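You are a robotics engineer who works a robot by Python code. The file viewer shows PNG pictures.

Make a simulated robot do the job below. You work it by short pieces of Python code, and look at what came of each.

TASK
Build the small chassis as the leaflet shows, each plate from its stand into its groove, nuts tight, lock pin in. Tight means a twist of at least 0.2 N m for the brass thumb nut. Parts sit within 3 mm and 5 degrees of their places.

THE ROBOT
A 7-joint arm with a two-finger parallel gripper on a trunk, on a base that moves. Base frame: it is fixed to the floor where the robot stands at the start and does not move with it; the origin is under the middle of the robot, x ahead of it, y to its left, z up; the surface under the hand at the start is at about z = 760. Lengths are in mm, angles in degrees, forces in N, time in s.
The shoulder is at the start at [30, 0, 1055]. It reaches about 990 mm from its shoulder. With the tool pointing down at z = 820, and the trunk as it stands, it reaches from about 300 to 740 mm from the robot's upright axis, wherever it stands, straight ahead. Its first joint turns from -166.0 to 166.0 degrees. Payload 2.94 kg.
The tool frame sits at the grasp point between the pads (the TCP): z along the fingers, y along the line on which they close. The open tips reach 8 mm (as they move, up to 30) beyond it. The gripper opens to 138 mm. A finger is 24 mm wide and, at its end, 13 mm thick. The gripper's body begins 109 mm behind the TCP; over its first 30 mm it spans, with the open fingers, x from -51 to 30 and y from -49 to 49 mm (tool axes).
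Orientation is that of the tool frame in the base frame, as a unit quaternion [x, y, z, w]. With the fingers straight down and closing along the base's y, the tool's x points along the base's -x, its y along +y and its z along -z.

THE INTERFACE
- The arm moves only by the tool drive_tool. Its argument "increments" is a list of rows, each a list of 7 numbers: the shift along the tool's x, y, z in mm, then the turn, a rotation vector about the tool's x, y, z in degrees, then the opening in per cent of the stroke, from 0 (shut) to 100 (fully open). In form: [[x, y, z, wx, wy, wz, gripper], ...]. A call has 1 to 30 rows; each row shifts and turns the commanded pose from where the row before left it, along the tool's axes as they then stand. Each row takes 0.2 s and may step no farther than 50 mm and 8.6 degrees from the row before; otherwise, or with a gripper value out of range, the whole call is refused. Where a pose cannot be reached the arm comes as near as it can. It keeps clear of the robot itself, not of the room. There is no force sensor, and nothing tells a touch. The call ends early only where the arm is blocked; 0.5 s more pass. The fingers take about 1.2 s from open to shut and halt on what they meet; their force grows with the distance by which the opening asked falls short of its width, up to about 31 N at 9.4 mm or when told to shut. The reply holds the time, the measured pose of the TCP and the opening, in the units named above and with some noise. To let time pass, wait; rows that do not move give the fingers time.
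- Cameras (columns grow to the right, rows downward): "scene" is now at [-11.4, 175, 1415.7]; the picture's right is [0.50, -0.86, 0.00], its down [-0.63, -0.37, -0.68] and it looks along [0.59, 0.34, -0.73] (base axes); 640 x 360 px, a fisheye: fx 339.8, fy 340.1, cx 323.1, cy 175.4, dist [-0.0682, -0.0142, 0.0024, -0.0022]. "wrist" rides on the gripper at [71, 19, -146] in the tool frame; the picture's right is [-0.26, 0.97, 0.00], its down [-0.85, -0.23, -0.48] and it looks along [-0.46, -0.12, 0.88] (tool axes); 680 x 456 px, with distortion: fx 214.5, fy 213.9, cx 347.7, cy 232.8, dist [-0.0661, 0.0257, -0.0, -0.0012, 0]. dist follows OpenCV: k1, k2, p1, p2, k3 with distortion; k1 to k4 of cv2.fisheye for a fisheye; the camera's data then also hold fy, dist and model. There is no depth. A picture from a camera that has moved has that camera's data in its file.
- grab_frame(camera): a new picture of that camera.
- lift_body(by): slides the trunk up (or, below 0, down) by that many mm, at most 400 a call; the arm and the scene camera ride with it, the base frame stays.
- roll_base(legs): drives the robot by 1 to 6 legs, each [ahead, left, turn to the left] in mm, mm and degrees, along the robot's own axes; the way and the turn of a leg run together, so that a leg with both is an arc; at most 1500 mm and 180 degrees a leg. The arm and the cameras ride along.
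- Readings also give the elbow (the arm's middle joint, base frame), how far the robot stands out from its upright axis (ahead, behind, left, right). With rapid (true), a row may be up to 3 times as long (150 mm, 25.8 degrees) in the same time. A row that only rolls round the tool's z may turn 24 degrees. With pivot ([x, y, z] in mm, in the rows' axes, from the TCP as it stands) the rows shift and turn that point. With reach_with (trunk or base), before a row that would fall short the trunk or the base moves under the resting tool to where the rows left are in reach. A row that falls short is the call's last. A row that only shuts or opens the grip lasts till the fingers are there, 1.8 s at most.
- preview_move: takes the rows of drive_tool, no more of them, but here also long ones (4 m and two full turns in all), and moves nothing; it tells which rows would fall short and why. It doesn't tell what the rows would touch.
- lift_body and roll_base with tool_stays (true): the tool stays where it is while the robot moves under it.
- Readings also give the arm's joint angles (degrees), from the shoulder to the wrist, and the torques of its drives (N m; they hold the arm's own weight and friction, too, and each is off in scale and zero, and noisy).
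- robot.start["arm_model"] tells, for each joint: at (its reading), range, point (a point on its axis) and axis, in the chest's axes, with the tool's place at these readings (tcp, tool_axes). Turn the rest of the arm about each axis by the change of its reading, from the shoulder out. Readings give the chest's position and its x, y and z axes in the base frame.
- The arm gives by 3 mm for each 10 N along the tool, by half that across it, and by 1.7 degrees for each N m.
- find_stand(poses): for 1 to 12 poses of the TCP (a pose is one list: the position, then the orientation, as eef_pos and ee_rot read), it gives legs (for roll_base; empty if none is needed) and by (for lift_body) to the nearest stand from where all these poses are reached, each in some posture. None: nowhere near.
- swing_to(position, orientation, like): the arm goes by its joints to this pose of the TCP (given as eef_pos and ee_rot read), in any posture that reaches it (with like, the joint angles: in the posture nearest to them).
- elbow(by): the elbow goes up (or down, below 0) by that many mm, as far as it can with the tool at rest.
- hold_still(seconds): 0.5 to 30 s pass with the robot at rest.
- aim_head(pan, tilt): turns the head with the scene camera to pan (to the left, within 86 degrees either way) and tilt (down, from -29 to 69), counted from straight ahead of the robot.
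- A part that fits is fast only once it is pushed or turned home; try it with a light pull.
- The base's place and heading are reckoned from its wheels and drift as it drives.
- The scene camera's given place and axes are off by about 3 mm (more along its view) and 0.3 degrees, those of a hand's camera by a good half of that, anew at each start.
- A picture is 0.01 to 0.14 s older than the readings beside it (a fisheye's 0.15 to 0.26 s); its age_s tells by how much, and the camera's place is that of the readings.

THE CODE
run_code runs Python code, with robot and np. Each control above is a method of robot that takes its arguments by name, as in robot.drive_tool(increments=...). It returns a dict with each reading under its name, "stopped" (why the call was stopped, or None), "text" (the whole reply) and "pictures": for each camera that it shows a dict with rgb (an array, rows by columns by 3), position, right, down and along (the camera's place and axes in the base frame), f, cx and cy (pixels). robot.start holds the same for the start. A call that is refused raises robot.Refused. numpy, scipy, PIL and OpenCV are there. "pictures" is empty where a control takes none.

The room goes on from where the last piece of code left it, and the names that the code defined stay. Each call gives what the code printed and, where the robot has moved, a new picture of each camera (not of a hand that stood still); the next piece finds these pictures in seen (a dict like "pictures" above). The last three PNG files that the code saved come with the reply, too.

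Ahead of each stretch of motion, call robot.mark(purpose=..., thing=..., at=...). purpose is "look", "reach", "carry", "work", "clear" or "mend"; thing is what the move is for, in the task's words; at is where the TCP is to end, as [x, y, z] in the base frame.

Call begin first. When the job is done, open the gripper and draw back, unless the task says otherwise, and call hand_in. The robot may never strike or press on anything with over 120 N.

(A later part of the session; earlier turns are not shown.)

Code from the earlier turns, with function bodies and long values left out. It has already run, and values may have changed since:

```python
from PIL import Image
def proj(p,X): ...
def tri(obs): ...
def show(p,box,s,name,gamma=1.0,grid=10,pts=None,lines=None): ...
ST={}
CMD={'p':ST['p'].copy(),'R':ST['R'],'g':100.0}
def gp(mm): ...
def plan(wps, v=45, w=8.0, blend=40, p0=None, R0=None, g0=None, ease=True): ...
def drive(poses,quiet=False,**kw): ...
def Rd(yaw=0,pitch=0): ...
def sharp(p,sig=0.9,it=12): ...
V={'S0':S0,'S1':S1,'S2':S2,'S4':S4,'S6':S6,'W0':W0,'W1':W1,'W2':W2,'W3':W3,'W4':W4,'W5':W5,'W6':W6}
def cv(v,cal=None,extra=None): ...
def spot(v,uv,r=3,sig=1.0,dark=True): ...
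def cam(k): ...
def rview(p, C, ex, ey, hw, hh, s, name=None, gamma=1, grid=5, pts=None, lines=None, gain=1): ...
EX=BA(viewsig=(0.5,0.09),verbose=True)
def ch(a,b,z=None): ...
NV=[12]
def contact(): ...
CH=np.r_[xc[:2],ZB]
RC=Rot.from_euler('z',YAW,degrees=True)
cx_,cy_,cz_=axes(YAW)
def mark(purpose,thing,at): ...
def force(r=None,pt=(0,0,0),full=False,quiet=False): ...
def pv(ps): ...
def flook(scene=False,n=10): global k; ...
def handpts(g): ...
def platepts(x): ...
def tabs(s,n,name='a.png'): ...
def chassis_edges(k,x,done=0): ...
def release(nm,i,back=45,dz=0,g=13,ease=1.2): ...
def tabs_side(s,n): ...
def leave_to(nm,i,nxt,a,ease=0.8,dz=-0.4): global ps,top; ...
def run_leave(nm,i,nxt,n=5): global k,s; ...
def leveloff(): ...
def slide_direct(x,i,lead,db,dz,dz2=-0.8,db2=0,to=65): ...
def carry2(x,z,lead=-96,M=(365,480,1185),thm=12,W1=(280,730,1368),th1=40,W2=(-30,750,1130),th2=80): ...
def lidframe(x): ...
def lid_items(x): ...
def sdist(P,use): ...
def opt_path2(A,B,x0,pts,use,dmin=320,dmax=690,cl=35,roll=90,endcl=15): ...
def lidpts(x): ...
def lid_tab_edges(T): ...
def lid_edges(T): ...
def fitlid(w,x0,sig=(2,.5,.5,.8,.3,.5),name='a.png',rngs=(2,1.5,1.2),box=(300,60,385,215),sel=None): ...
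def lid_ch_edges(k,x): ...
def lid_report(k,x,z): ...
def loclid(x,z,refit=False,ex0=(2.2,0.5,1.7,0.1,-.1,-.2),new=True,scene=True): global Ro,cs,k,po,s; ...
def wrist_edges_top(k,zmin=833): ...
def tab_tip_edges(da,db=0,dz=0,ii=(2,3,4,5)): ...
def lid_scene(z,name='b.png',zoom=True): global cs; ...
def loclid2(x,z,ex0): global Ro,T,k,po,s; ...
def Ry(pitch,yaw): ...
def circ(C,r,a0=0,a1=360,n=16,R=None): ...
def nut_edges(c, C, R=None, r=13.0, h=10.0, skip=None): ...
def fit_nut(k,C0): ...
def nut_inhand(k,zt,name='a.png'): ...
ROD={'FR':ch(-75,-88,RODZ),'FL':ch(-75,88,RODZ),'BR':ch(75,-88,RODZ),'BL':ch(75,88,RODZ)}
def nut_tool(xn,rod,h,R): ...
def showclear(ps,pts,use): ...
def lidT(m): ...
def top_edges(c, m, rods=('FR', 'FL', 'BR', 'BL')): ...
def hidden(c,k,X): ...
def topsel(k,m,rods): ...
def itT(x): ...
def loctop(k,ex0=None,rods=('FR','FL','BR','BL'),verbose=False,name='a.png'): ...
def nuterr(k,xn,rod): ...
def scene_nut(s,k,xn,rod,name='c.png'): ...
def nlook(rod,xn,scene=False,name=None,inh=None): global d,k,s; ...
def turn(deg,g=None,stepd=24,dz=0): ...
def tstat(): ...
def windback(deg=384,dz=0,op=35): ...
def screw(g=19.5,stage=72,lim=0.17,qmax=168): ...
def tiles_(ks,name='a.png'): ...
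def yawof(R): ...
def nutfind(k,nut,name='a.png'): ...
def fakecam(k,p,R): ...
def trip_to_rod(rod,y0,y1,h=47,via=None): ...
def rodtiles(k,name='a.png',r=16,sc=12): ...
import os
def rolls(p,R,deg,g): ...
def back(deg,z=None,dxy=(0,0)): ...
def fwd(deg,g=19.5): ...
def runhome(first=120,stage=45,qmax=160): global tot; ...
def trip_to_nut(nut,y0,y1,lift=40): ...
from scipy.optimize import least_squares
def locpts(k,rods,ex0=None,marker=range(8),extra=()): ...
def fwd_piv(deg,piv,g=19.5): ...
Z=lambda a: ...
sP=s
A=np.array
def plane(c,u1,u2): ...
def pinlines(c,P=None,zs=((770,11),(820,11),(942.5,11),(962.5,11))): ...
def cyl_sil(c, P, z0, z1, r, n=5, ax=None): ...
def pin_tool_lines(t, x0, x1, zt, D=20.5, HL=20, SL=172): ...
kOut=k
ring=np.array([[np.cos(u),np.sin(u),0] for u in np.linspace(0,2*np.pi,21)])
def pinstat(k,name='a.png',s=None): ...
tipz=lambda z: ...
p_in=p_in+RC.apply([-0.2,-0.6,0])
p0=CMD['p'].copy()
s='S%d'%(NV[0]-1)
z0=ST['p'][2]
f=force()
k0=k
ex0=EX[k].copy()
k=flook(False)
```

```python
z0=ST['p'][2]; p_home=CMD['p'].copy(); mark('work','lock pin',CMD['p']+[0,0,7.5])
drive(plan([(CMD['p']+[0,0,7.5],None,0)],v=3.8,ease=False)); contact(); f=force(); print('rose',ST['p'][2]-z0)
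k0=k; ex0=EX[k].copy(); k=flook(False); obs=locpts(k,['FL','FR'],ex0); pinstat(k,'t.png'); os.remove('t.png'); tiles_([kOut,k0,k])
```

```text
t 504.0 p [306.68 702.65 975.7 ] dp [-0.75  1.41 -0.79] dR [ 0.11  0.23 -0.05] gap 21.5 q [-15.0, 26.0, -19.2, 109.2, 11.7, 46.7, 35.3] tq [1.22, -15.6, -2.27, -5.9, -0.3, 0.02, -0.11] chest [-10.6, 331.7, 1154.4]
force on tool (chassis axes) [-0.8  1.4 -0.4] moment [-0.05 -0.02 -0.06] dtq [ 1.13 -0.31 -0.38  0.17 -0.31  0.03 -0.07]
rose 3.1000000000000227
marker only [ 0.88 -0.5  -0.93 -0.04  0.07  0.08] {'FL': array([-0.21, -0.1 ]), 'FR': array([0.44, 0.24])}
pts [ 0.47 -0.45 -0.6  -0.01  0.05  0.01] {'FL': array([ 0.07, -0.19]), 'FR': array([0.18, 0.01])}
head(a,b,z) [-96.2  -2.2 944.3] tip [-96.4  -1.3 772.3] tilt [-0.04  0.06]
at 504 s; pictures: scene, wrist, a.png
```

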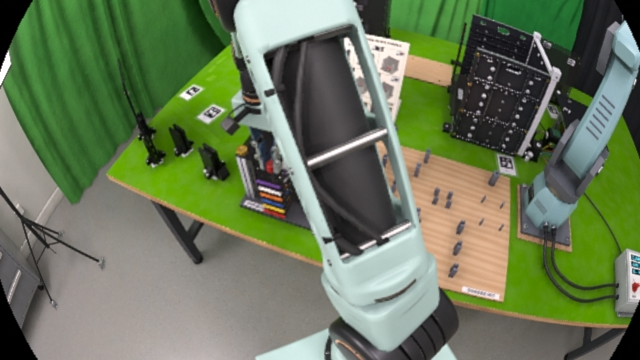

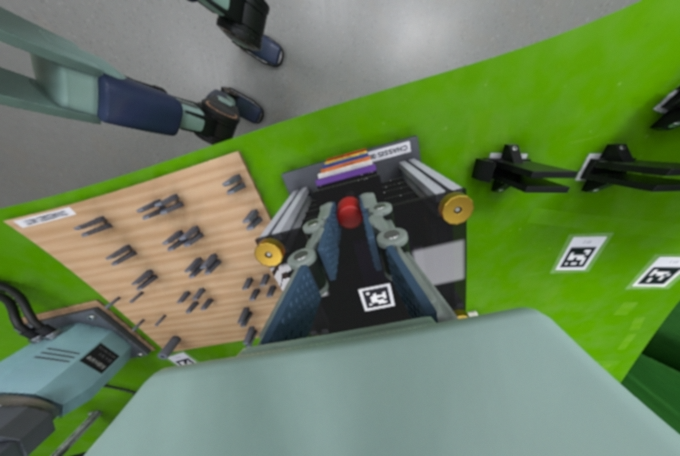

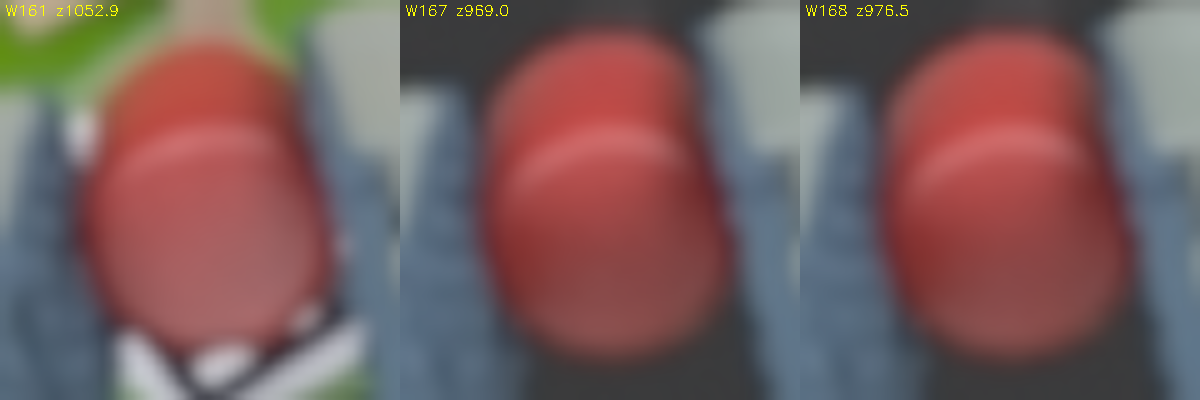

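```python
cands=[]
LP=A([735,600,830.])
for kk in V:
    if kk.startswith('W') and 'f32' in V[kk]:
        try:
            c=cam(kk); v=LP-c['position']
            if v@c['along']>0.45*np.linalg.norm(v):
                u=proj(c,LP)
                if 30<u[0]<650 and 30<u[1]<290: cands.append((int(np.linalg.norm(v)),kk,u.round(0).tolist()))
        except Exception: pass
print(sorted(cands)[:14]); print([n for n in os.listdir('.') if n.endswith('png')][:40])
c=cam(sP); show(sharp(c,.9,12),(272,18,412,136),9,'a.png',1.2,0)
```

```text
[(329, 'W49', [476.0, 37.0]), (336, 'W4', [188.0, 62.0]), (394, 'W106', [319.0, 275.0]), (411, 'W55', [546.0, 249.0]), (420, 'W105', [318.0, 263.0]), (438, 'W31', [240.0, 280.0]), (482, 'W73', [198.0, 284.0]), (485, 'W54', [501.0, 217.0]), (504, 'W72', [207.0, 271.0]), (508, 'W5', [444.0, 222.0]), (520, 'W53', [488.0, 207.0]), (523, 'W18', [357.0, 272.0]), (523, 'W3', [292.0, 247.0]), (526, 'W125', [135.0, 260.0])]
['a.png', 'c.png', 'b.png']
at 504 s; pictures: a.png
```

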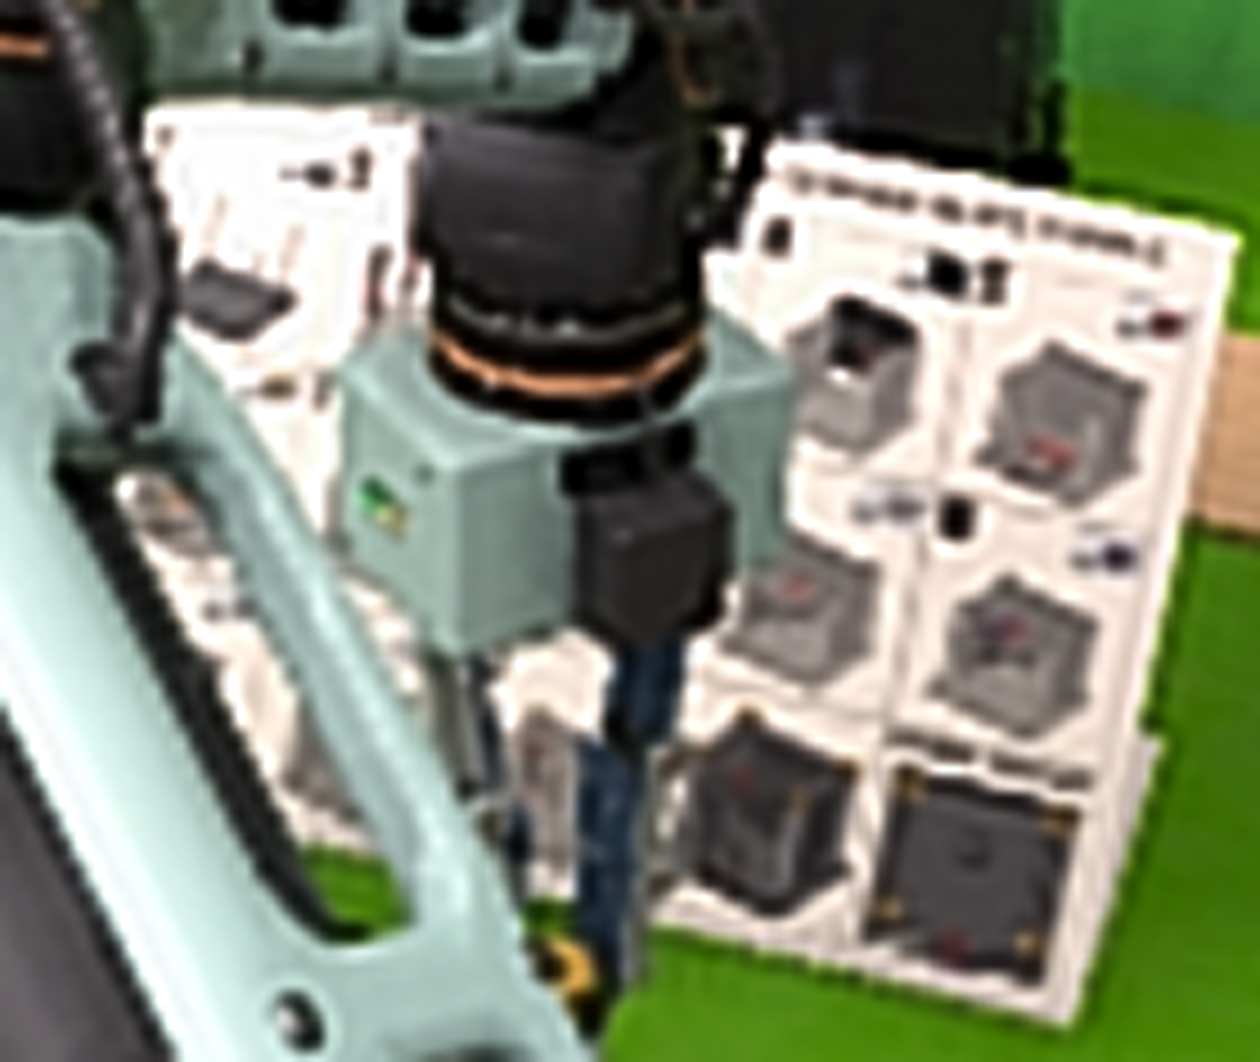

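```python
B0=A([700,940,763.]); B1=A([747,507,763.]); ex=(B1-B0)/np.linalg.norm(B1-B0); nrm=np.cross(cz_,ex); nrm*=np.sign(nrm[0])
for lean in (25,):
    ey=np.cos(np.radians(lean))*cz_+np.sin(np.radians(lean))*nrm
    for kk,nm in (('W106','a.png'),('W4','b.png'),('W49','c.png')):
        rview(sharp(cam(kk),.9,8),(B0+B1)/2+ey*65+ex*50,ex,ey,180,75,4,nm,1.3,50)
```

```text
at 504 s; pictures: a.png, b.png, c.png
```

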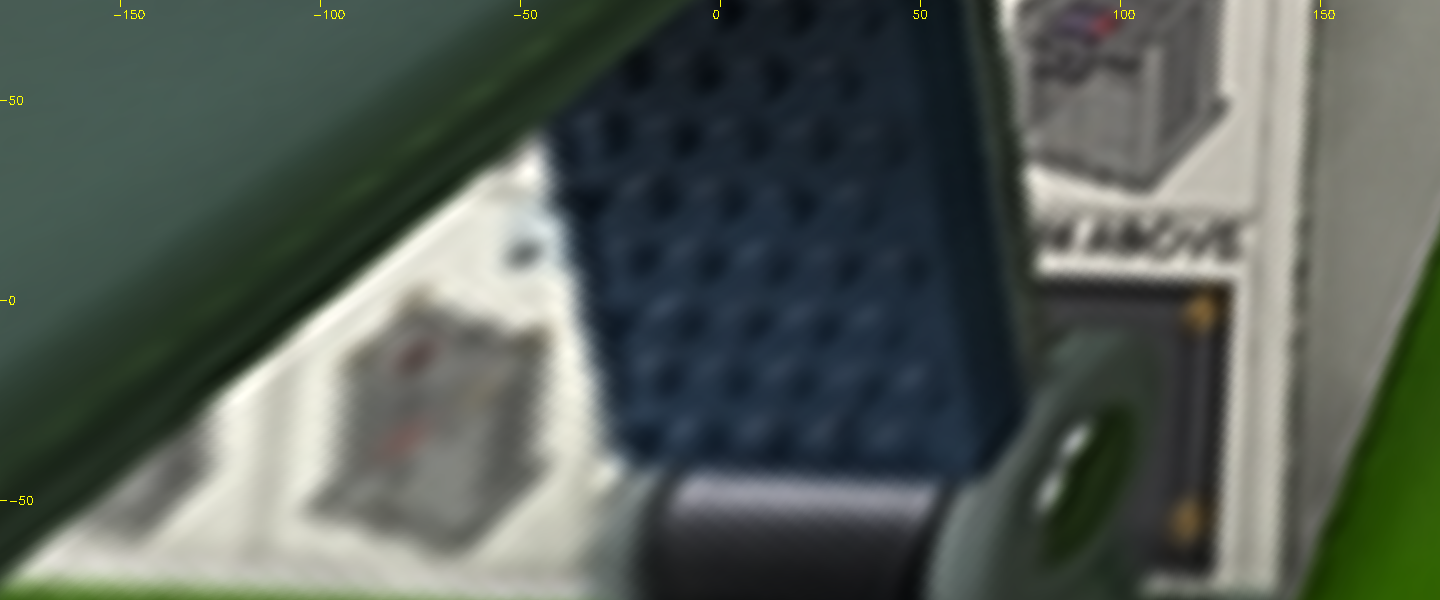

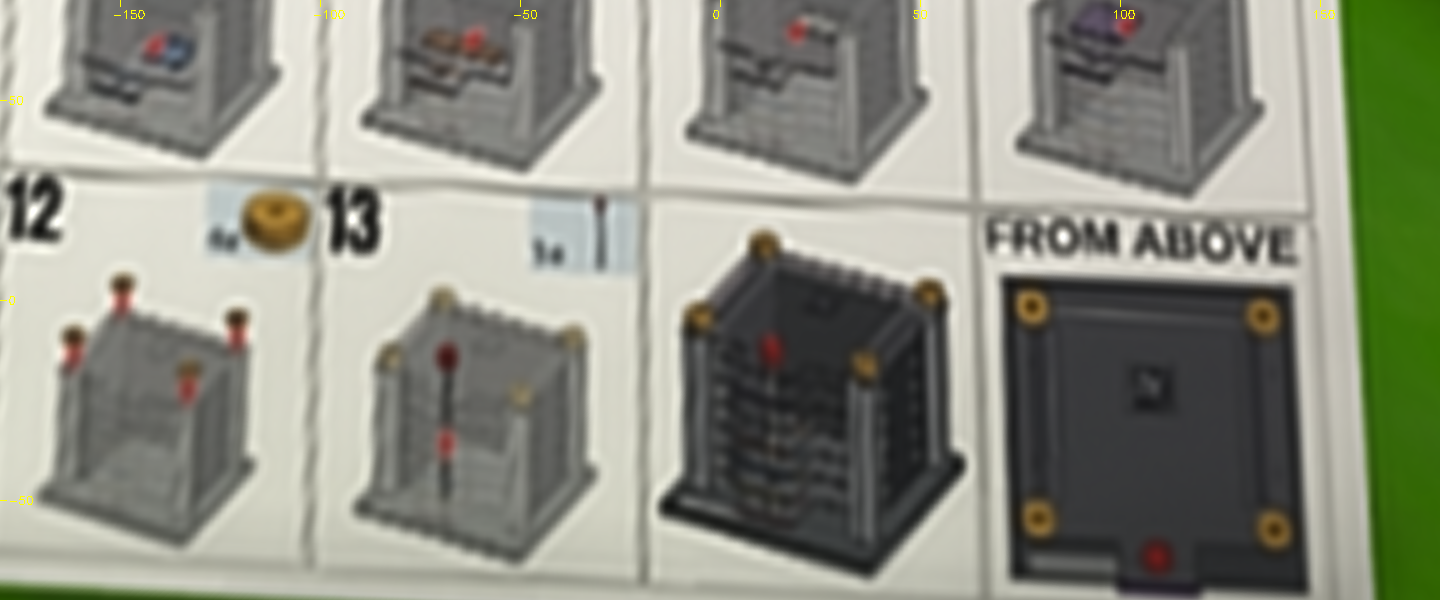

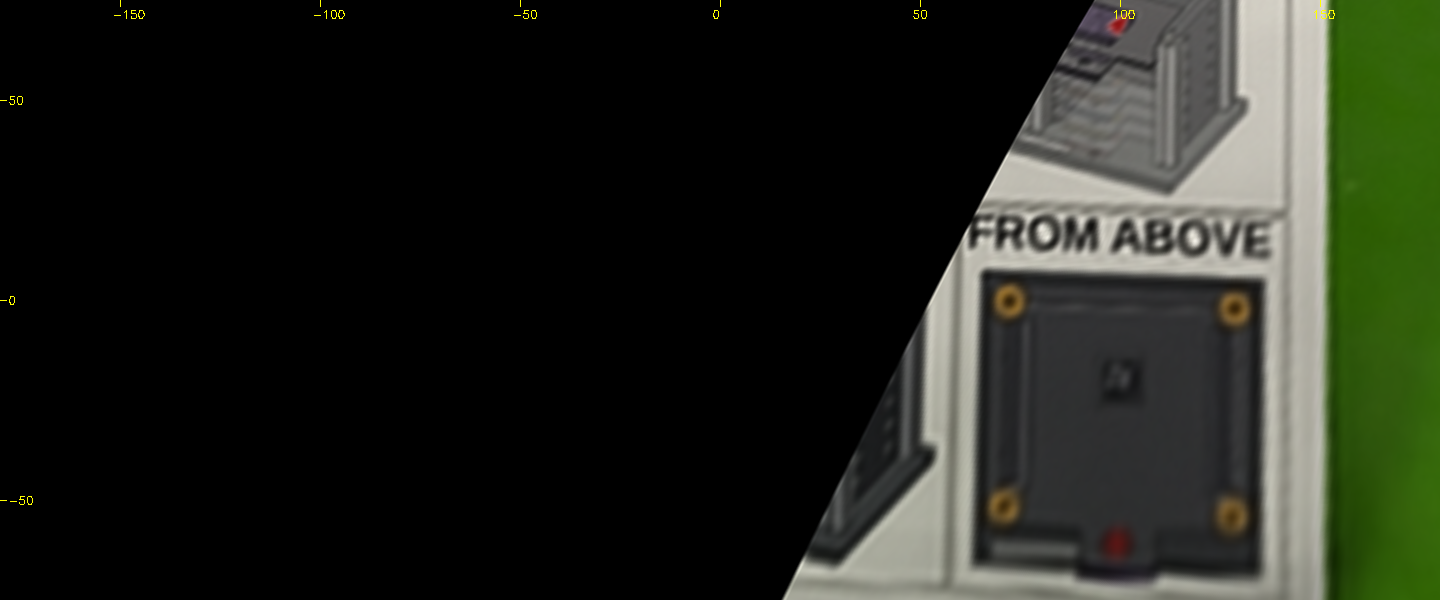

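```python
for nm in ['ZG','ZP','PLZ','GZ','mP','mL','ZL']:
    if nm in globals(): print(nm,globals()[nm])
c=cam(k); rview(sharp(c,.9,8),ch(-110,0,920),-cy_*-1,-cx_,50,35,12,'a.png',0.7,5)
```

```text
GZ [np.float64(795.923963127016), np.float64(819.923963127016), np.float64(843.923963127016), np.float64(867.923963127016), np.float64(891.923963127016), np.float64(915.923963127016)]
mL [  0.16  -0.45  -0.19  19.87   0.1   18.62  14.21  86.73 101.72]
ZL 942.4
at 504 s; pictures: a.png
```

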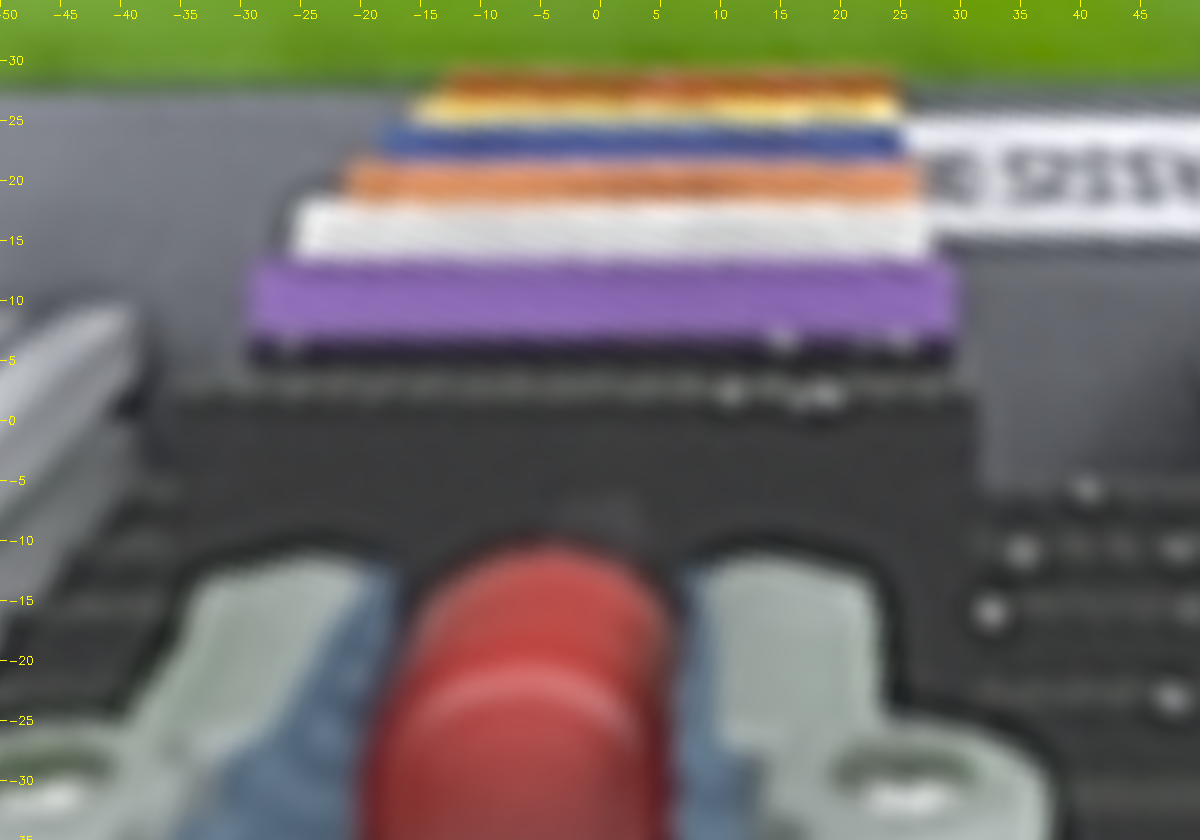

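```python
pc=CMD['p']+RC.apply([-1.3,1.2,0]); mark('work','lock pin',np.r_[pc[:2],972.6])
drive(plan([(pc-[0,0,1.0],None,0)],v=3,ease=False),quiet=True); tstat()
ex0=EX[k].copy(); k=flook(False); obs=locpts(k,['FL','FR'],ex0); pinstat(k,'t.png'); os.remove('t.png')
```

```text
q7 35.6 tq7 -0.03 z 975.5 dp [-1.3 -0.4  0. ] gap 21.5 dRz 0.06 f [-1.65 -2.29 -0.47  0.84 -0.44  0.01] [-15.3, 26.1, -19.2, 109.4, 11.6, 46.5]
marker only [ 0.93 -1.08 -1.   -0.07  0.14 -0.04] {'FL': array([0.11, 0.27]), 'FR': array([0.49, 0.2 ])}
pts [ 0.18 -1.41 -0.91 -0.03  0.03  0.01] {'FL': array([ 0.11, -0.1 ]), 'FR': array([0.14, 0.03])}
head(a,b,z) [-97.5  -2.1 943.1] tip [-97.5  -1.5 771.1] tilt [ 0.01 -0.02]
at 504 s; pictures: scene, wrist
```

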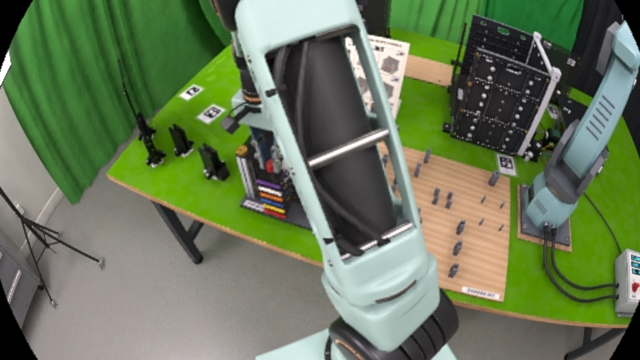

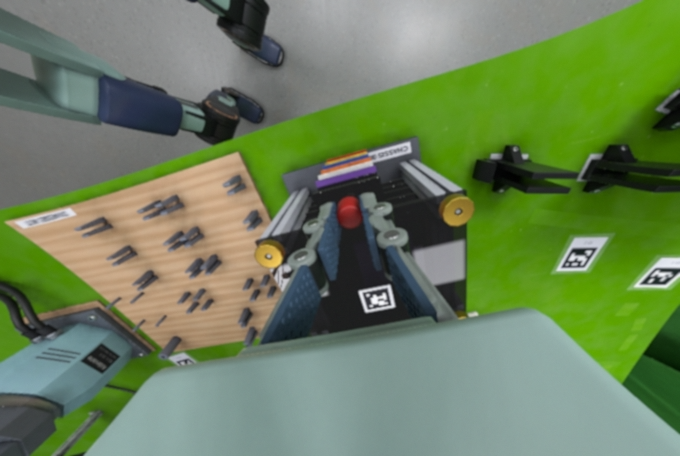

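```python
pc=CMD['p']+RC.apply([-0.2,0.9,0]); mark('work','lock pin',np.r_[pc[:2],972.6])
drive([(np.r_[pc[:2],z],CMD['R'],0.0) for z in (974.8,972.5,970,968,966.3)]); contact(); f=force()
ex0=EX[k].copy(); k=flook(True); s='S%d'%(NV[0]-1); kPress=k; obs=locpts(k,['FL','FR'],ex0); pinstat(k,'t.png'); os.remove('t.png'); tiles_([kOut,k0,k])
```

```text
t 505.6 p [306.21 704.36 973.2 ] dp [0.43 1.14 6.9 ] dR [-0.11 -0.    0.06] gap 21.5 q [-15.3, 26.7, -19.1, 108.9, 11.6, 46.4, 35.7] tq [-0.88, -8.71, -0.75, -4.18, 0.41, -0.57, 0.02] chest [-10.8, 330.8, 1154.0]
force on tool (chassis axes) [-1.2 -3.5 13.8] moment [ 0.16 -0.1   0.05] dtq [-0.97  6.74  1.18  1.85  0.41 -0.56  0.06]
marker only [ 0.89 -0.61 -1.38 -0.02  0.12  0.02] {'FL': array([0.37, 0.23]), 'FR': array([0.23, 0.22])}
pts [ 0.33 -0.73 -1.65 -0.02 -0.01  0.04] {'FL': array([ 0.2 , -0.03]), 'FR': array([0.08, 0.07])}
head(a,b,z) [-96.7  -0.2 941.2] tip [-96.5   0.2 769.2] tilt [ 0.07 -0.09]
at 506 s; pictures: scene, wrist, a.png
```

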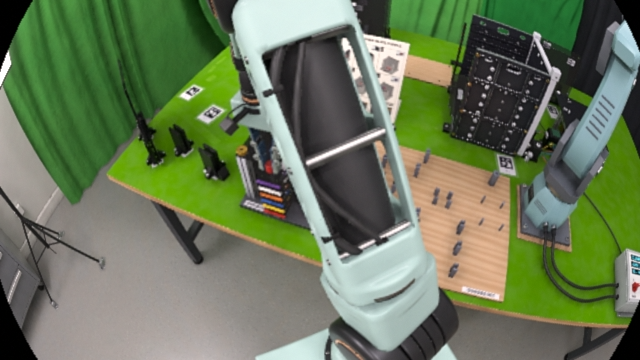

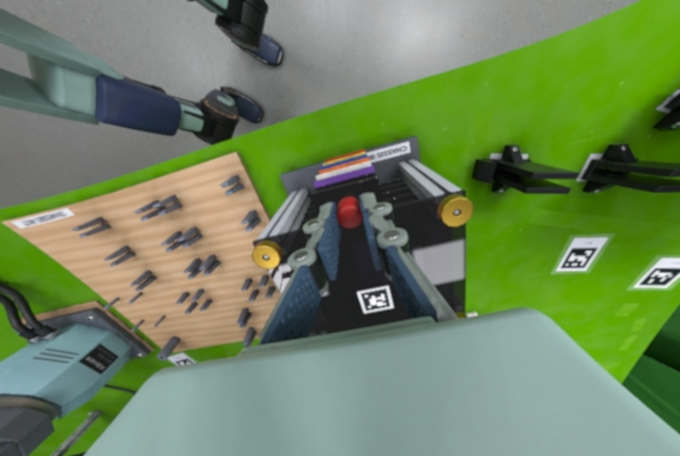

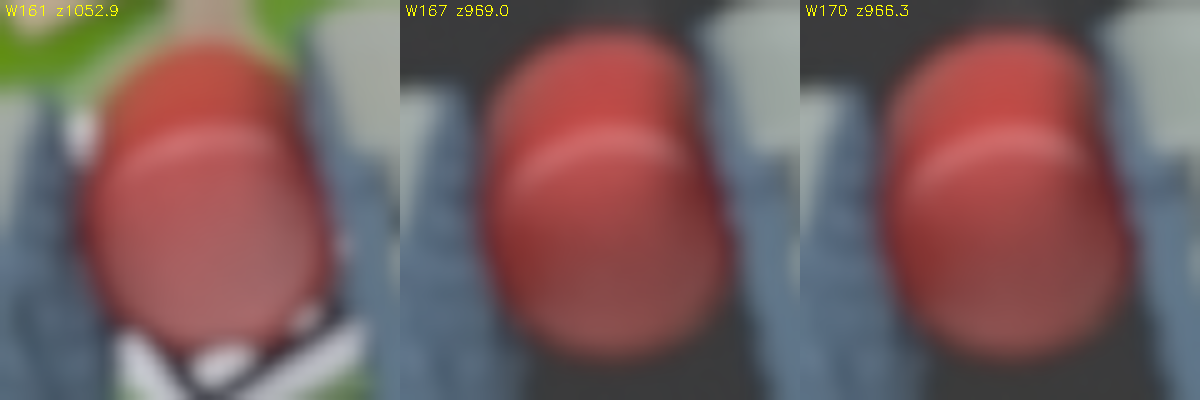

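```python
pr=np.r_[CMD['p'][:2],973.4]; mark('clear','lock pin',pr)
drive([(np.r_[pr[:2],970],CMD['R'],0.0),(pr,CMD['R'],0.0),(pr,CMD['R'],gp(38))]); force()
ex0=EX[k].copy(); k=flook(True); s='S%d'%(NV[0]-1); obs=locpts(k,['FL','FR'],ex0); pinstat(k,'t.png',s=s); os.remove('t.png'); tiles_([kPress,k])
cA,cB_=cam(kPress),cam(k)
T=[]
for c in (cA,cB_): T.append(rview(sharp(c,.9,8),ch(-98,-0.5,961.5),cy_,-cx_,20,24,16,None,0.7,5))
Image.fromarray(np.hstack(T)).save('c.png')
```

```text
t 506.5 p [304.51 704.49 973.1 ] dp [-1.27  1.27 -0.3 ] dR [-0.23  0.11 -0.05] gap 37.3 q [-15.6, 26.5, -19.1, 109.1, 11.4, 46.5, 36.1] tq [0.67, -15.57, -1.57, -6.0, 0.11, 0.01, -0.1] chest [-10.4, 331.0, 1153.3]
force on tool (chassis axes) [ 0.1 -0.1  0. ] moment [-0.1  -0.08 -0.04] dtq [ 0.58 -0.18  0.35  0.03  0.11  0.01 -0.06]
marker only [ 0.75 -0.04 -1.58 -0.02  0.08  0.04] {'FL': array([-0.28,  0.28]), 'FR': array([0.53, 0.33])}
pts [ 0.01 -0.07 -1.09  0.01  0.04  0.01] {'FL': array([ 0.07, -0.08]), 'FR': array([0.09, 0.05])}
head(a,b,z) [-98.1   0.4 941.1] tip [-97.7   0.4 769.1] tilt [ 0.12 -0.25]
at 507 s; pictures: scene, wrist, b.png, a.png, c.png
```

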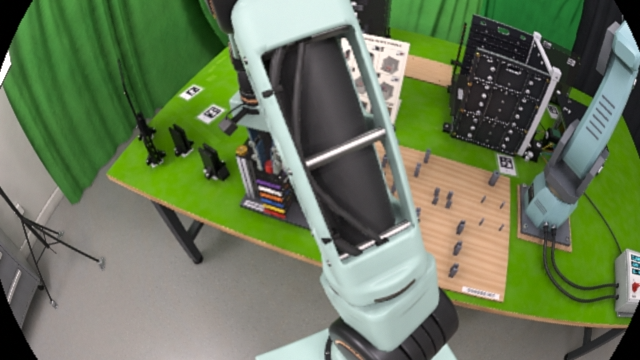

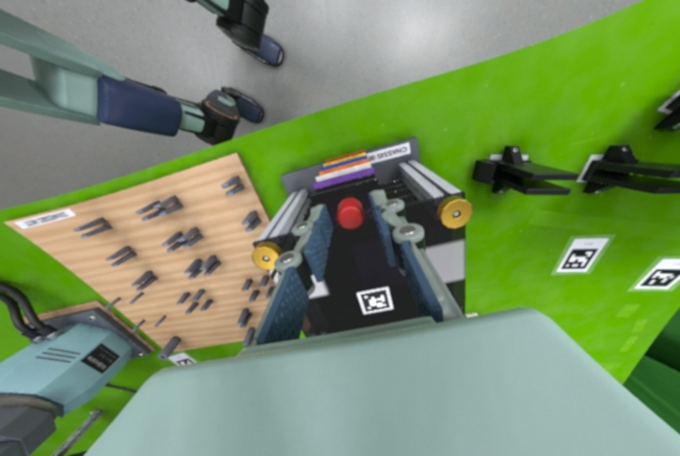

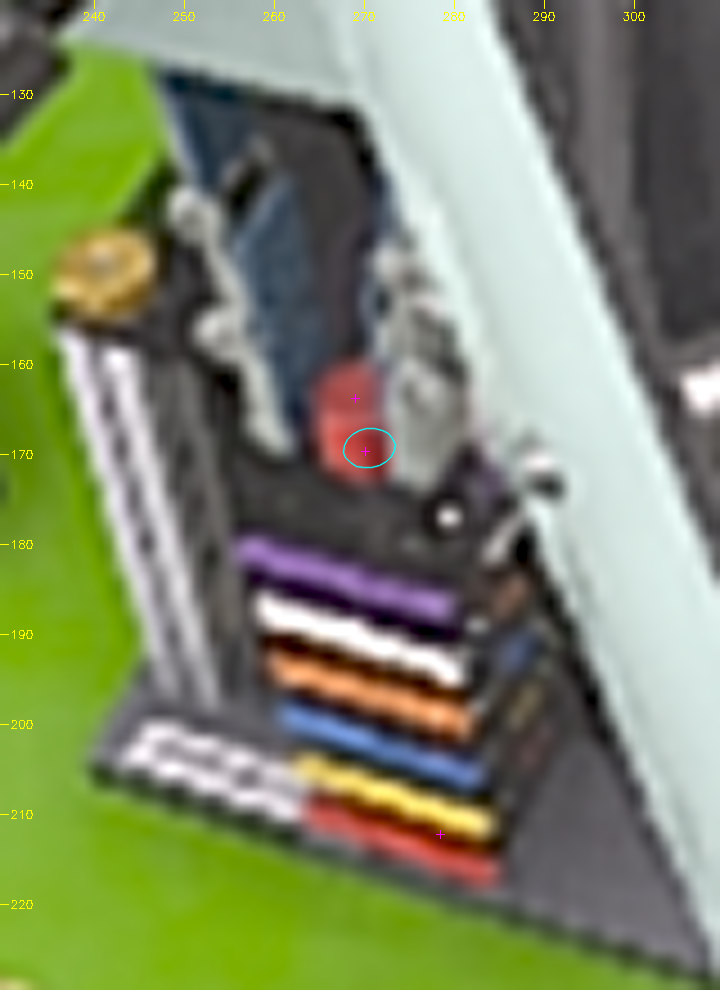

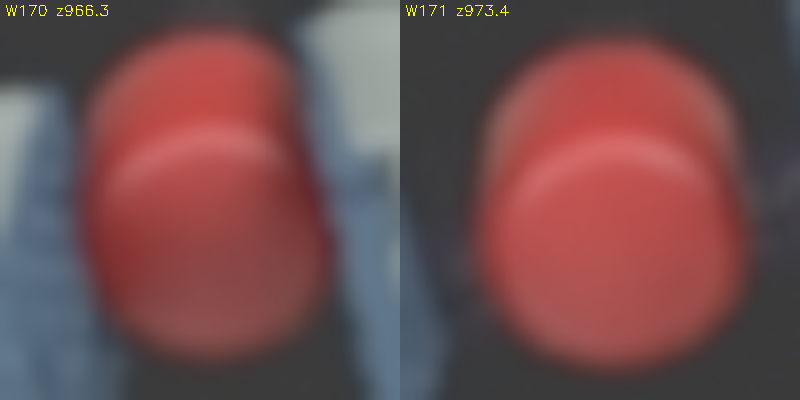

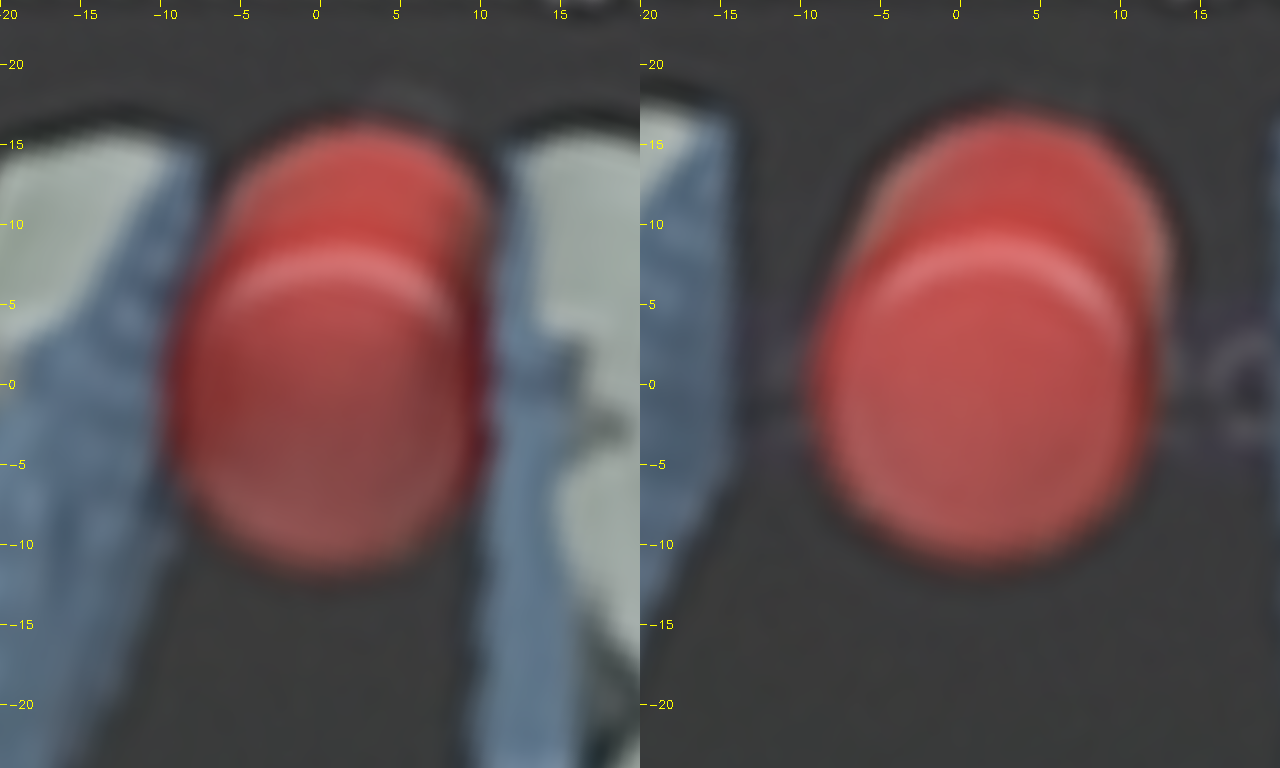

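```python
p0=CMD['p'].copy(); pe=A([285.,545,1100]); 
ps=plan([(p0+[0,0,60],None,gp(42),25),(pe,Rd(4.3),100.0,40)],blend=20); print(len(ps),pv(ps)); showclear(ps,handpts(60),[0])
mark('clear','lock pin',pe); drive(ps)
k=flook(True); s='S%d'%(NV[0]-1)
c=cam(s); show(sharp(c,.9,10),(225,95,355,240),7,'a.png',0.7,10)
c=cam(k); u=proj(c,ch(-30,0,880)); print(u); u0=int(np.clip(u[0]-110,0,460)); v0=int(np.clip(u[1]-100,0,256)); show(sharp(c,.9,8),(u0,v0,u0+220,v0+200),5,'b.png',0.6,20)
```

```text
8 OK
[306, 703, 985] [0] | [306, 703, 1009] [24] | [305, 699, 1032] [47] | [301, 668, 1048] [63] | [297, 633, 1063] [78] | [292, 598, 1078] [93] | [287, 563, 1093] [108] | [285, 545, 1100] [116]
t 508.6 p [ 285.25  545.01 1100.3 ] dp [0.25 0.01 0.3 ] dR [-0.23  0.11  0.17] gap 138.3 q [-11.9, -3.5, -26.1, 122.9, -1.9, 60.5, 32.4] tq [-0.35, -6.75, 0.09, -7.49, -0.12, 0.12, -0.01] chest [-10.5, 331.1, 1153.4]
[447.09 198.12]
at 509 s; pictures: scene, wrist, a.png, b.png
```

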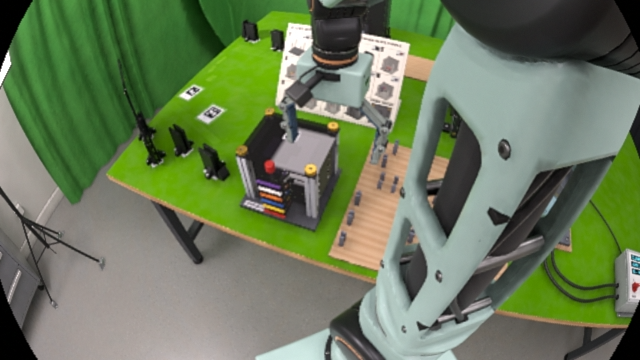

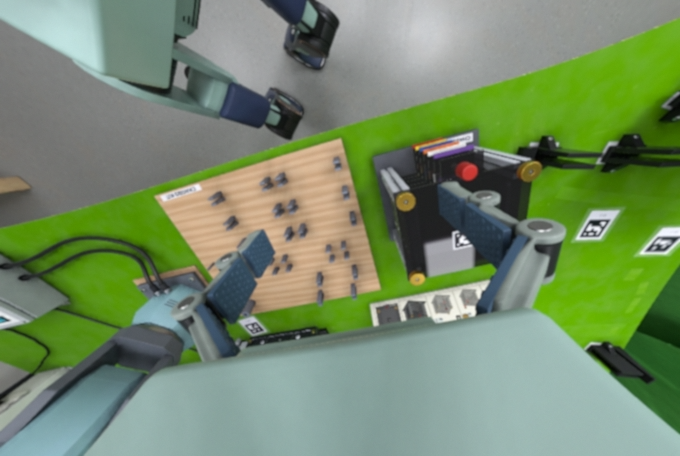

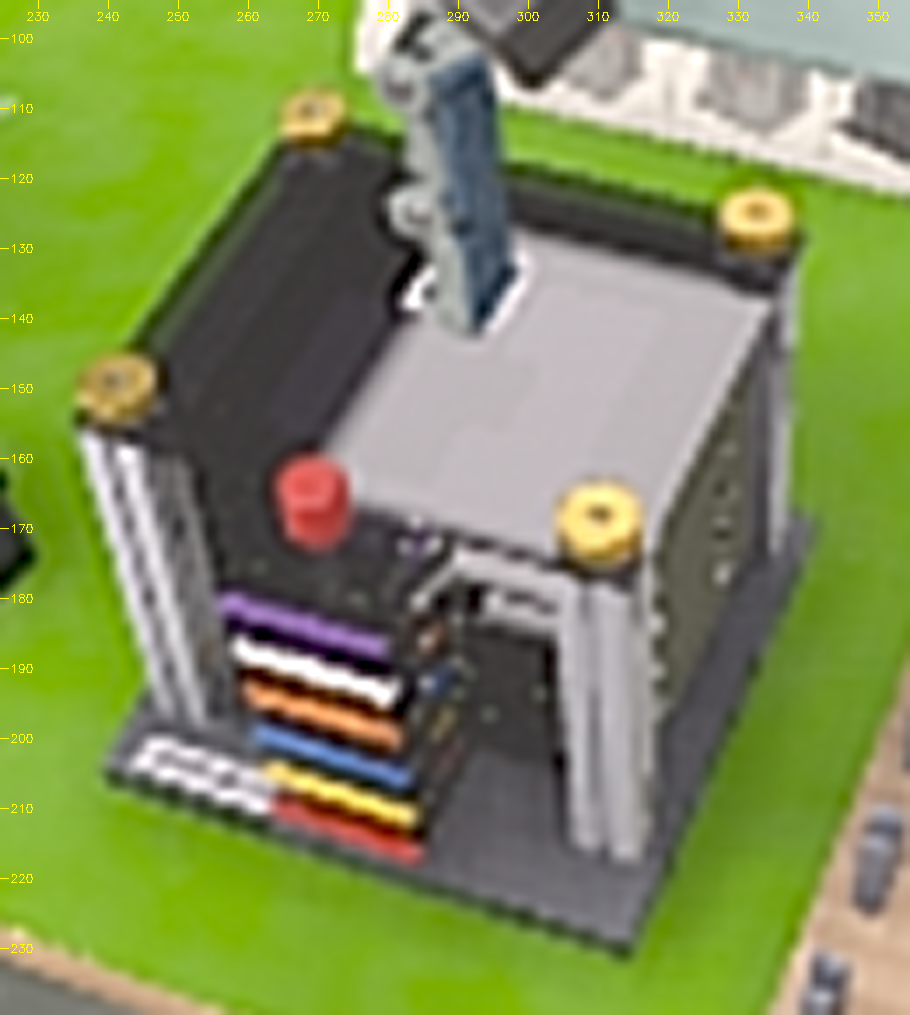

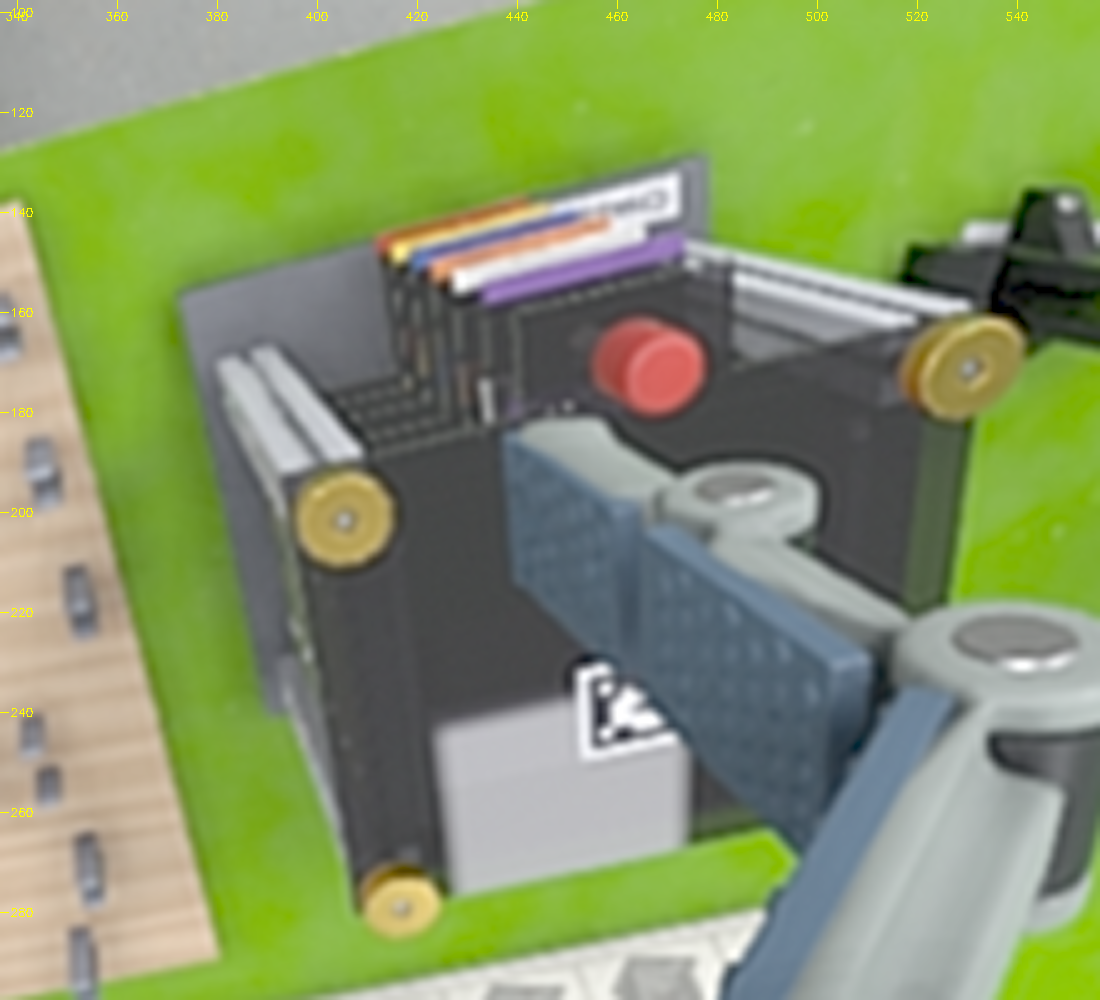

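```python
kF=k; c=cam(k)
obsF={n:spot(c,proj(c,ROD[n]),r=3,sig=1.0,dark=False) for n in ('FR','FL','BR')}
def res(e):
    cc=cv(V[k],None,e); return np.r_[np.concatenate([(proj(cc,ROD[n])-obsF[n])/0.3 for n in obsF]),e/[1.5,1.5,1.5,.15,.15,.15]]
EX[k]=least_squares(res,np.zeros(6)).x; c=cam(k); print(EX[k],{n:(obsF[n]-proj(c,ROD[n])).round(2) for n in obsF})
L=lambda X:np.r_[RC.inv().apply(X-CH)[:2],X[2]].round(1)
X,r_=tri([(c,A([468.7,171.8])),(cam('W171'),A([350.0,217.6])),(cam(s),A([269.0,163.2]))]); print('head top',L(X),r_)
hp=ch(-98,-0.5,0); rings=lambda cc:[proj(cc,np.r_[hp[:2],z]+11*ring) for z in (942.4,961.4)]
show(sharp(c,.9,8),(445,150,490,195),14,'t1.png',0.7,10,lines=rings(c)); cs=cam(s); show(sharp(cs,.9,8),(255,151,285,181),21,'t2.png',0.7,10,lines=rings(cs))
Image.fromarray(np.hstack([np.array(Image.open('t1.png')),np.array(Image.open('t2.png'))])).save('b.png'); os.remove('t1.png'); os.remove('t2.png')
tabs(s,6,'a.png')
```

```text
[-3.67 -0.9   3.18 -0.57 -0.28 -0.06] {'FR': array([-2.54,  0.26]), 'FL': array([0.93, 1.67]), 'BR': array([ 2.03, -2.34])}
head top [-97.4   0.1 960.3] [array([1.5, 0.8]), array([-1. , -0.4]), array([0.2, 0.6])]
[('red', np.float64(-119.0), np.float64(9.6)), ('yellow', np.float64(-119.3), np.float64(7.9)), ('blue', np.float64(-119.3), np.float64(6.9)), ('orange', np.float64(-119.0), np.float64(8.0)), ('white', np.float64(-119.1), np.float64(7.6)), ('purple', np.float64(-118.8), np.float64(8.1))]
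at 509 s; pictures: b.png, a.png
```

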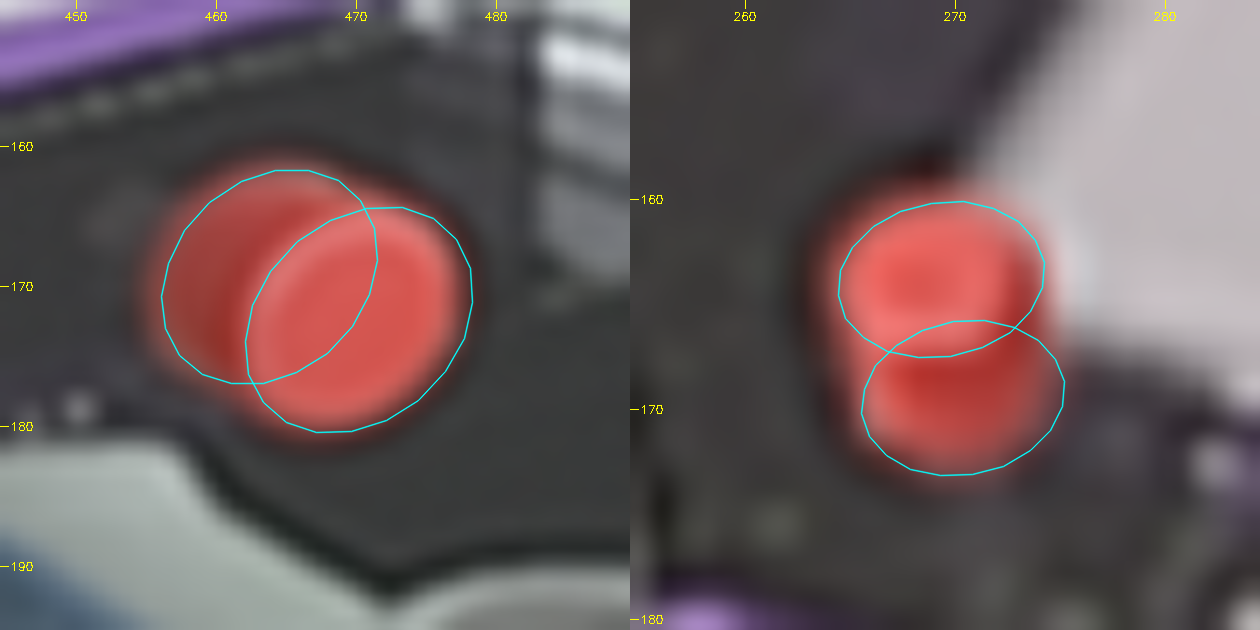

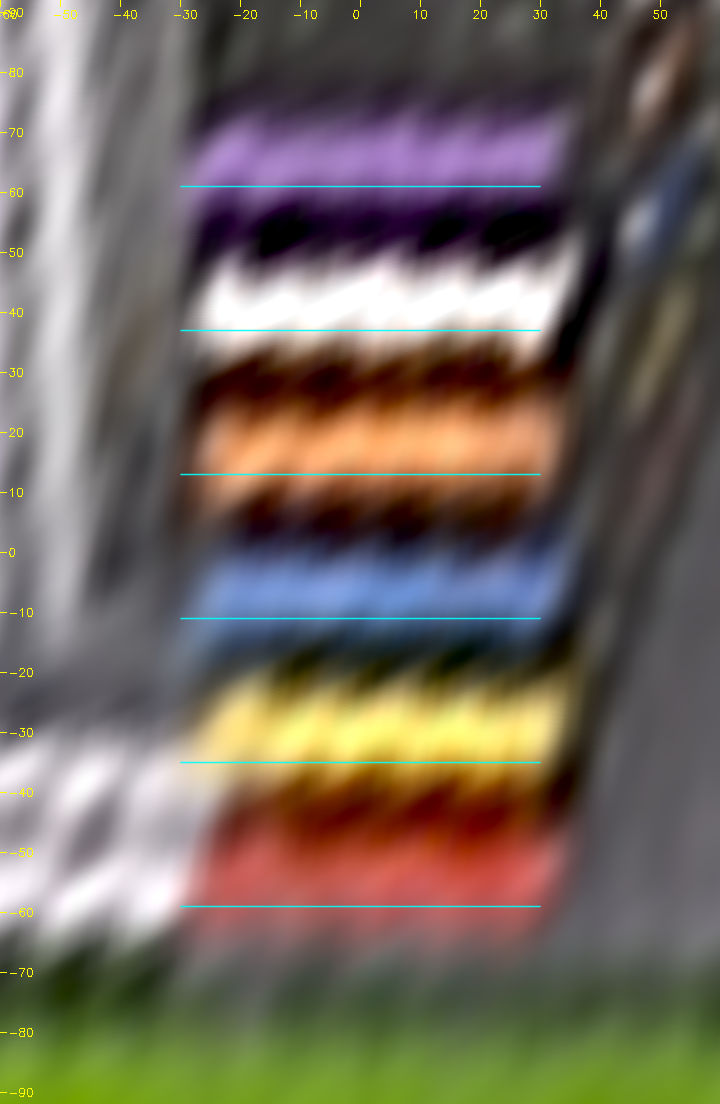

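```python
obsF={'FR':A([405.6,201.8]),'FL':A([530.6,171.2]),'BR':A([416.8,279.2])}
EX[k]=least_squares(res,np.zeros(6)).x; c=cam(k); print(EX[k],{n:(obsF[n]-proj(c,ROD[n])).round(2) for n in obsF})
X,r_=tri([(c,A([469.0,171.8])),(cam('W171'),A([350.0,217.6])),(cam(s),A([269.0,163.6]))]); print('head top',L(X),r_)
show(sharp(c,.9,8),(445,150,490,195),14,'a.png',0.7,10,lines=rings(c))
```

```text
[ 0.11  0.34 -1.76  0.01  0.05 -0.08] {'FR': array([0.06, 0.22]), 'FL': array([ 0.05, -0.27]), 'BR': array([-0.15,  0.14])}
head top [-97.5   0.7 960.7] [array([0.2, 0.4]), array([-0.3, -0.4]), array([-0. ,  0.1])]
at 509 s; pictures: a.png
```

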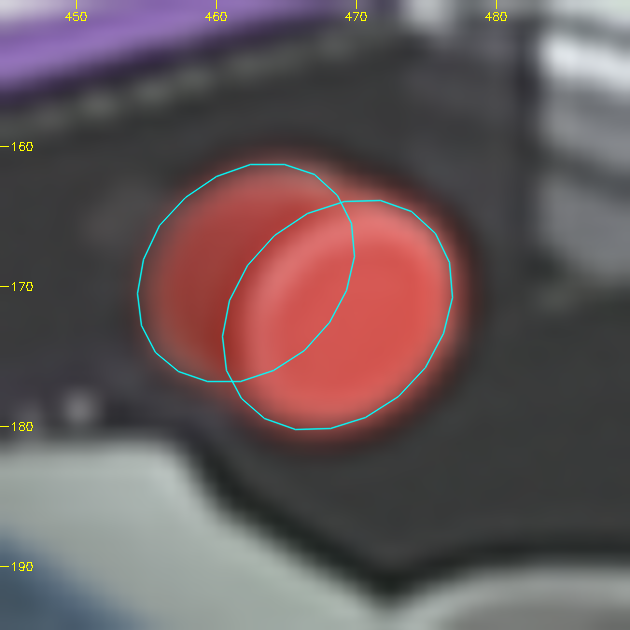

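Request:
hand_in()

```text
Handed in.
```

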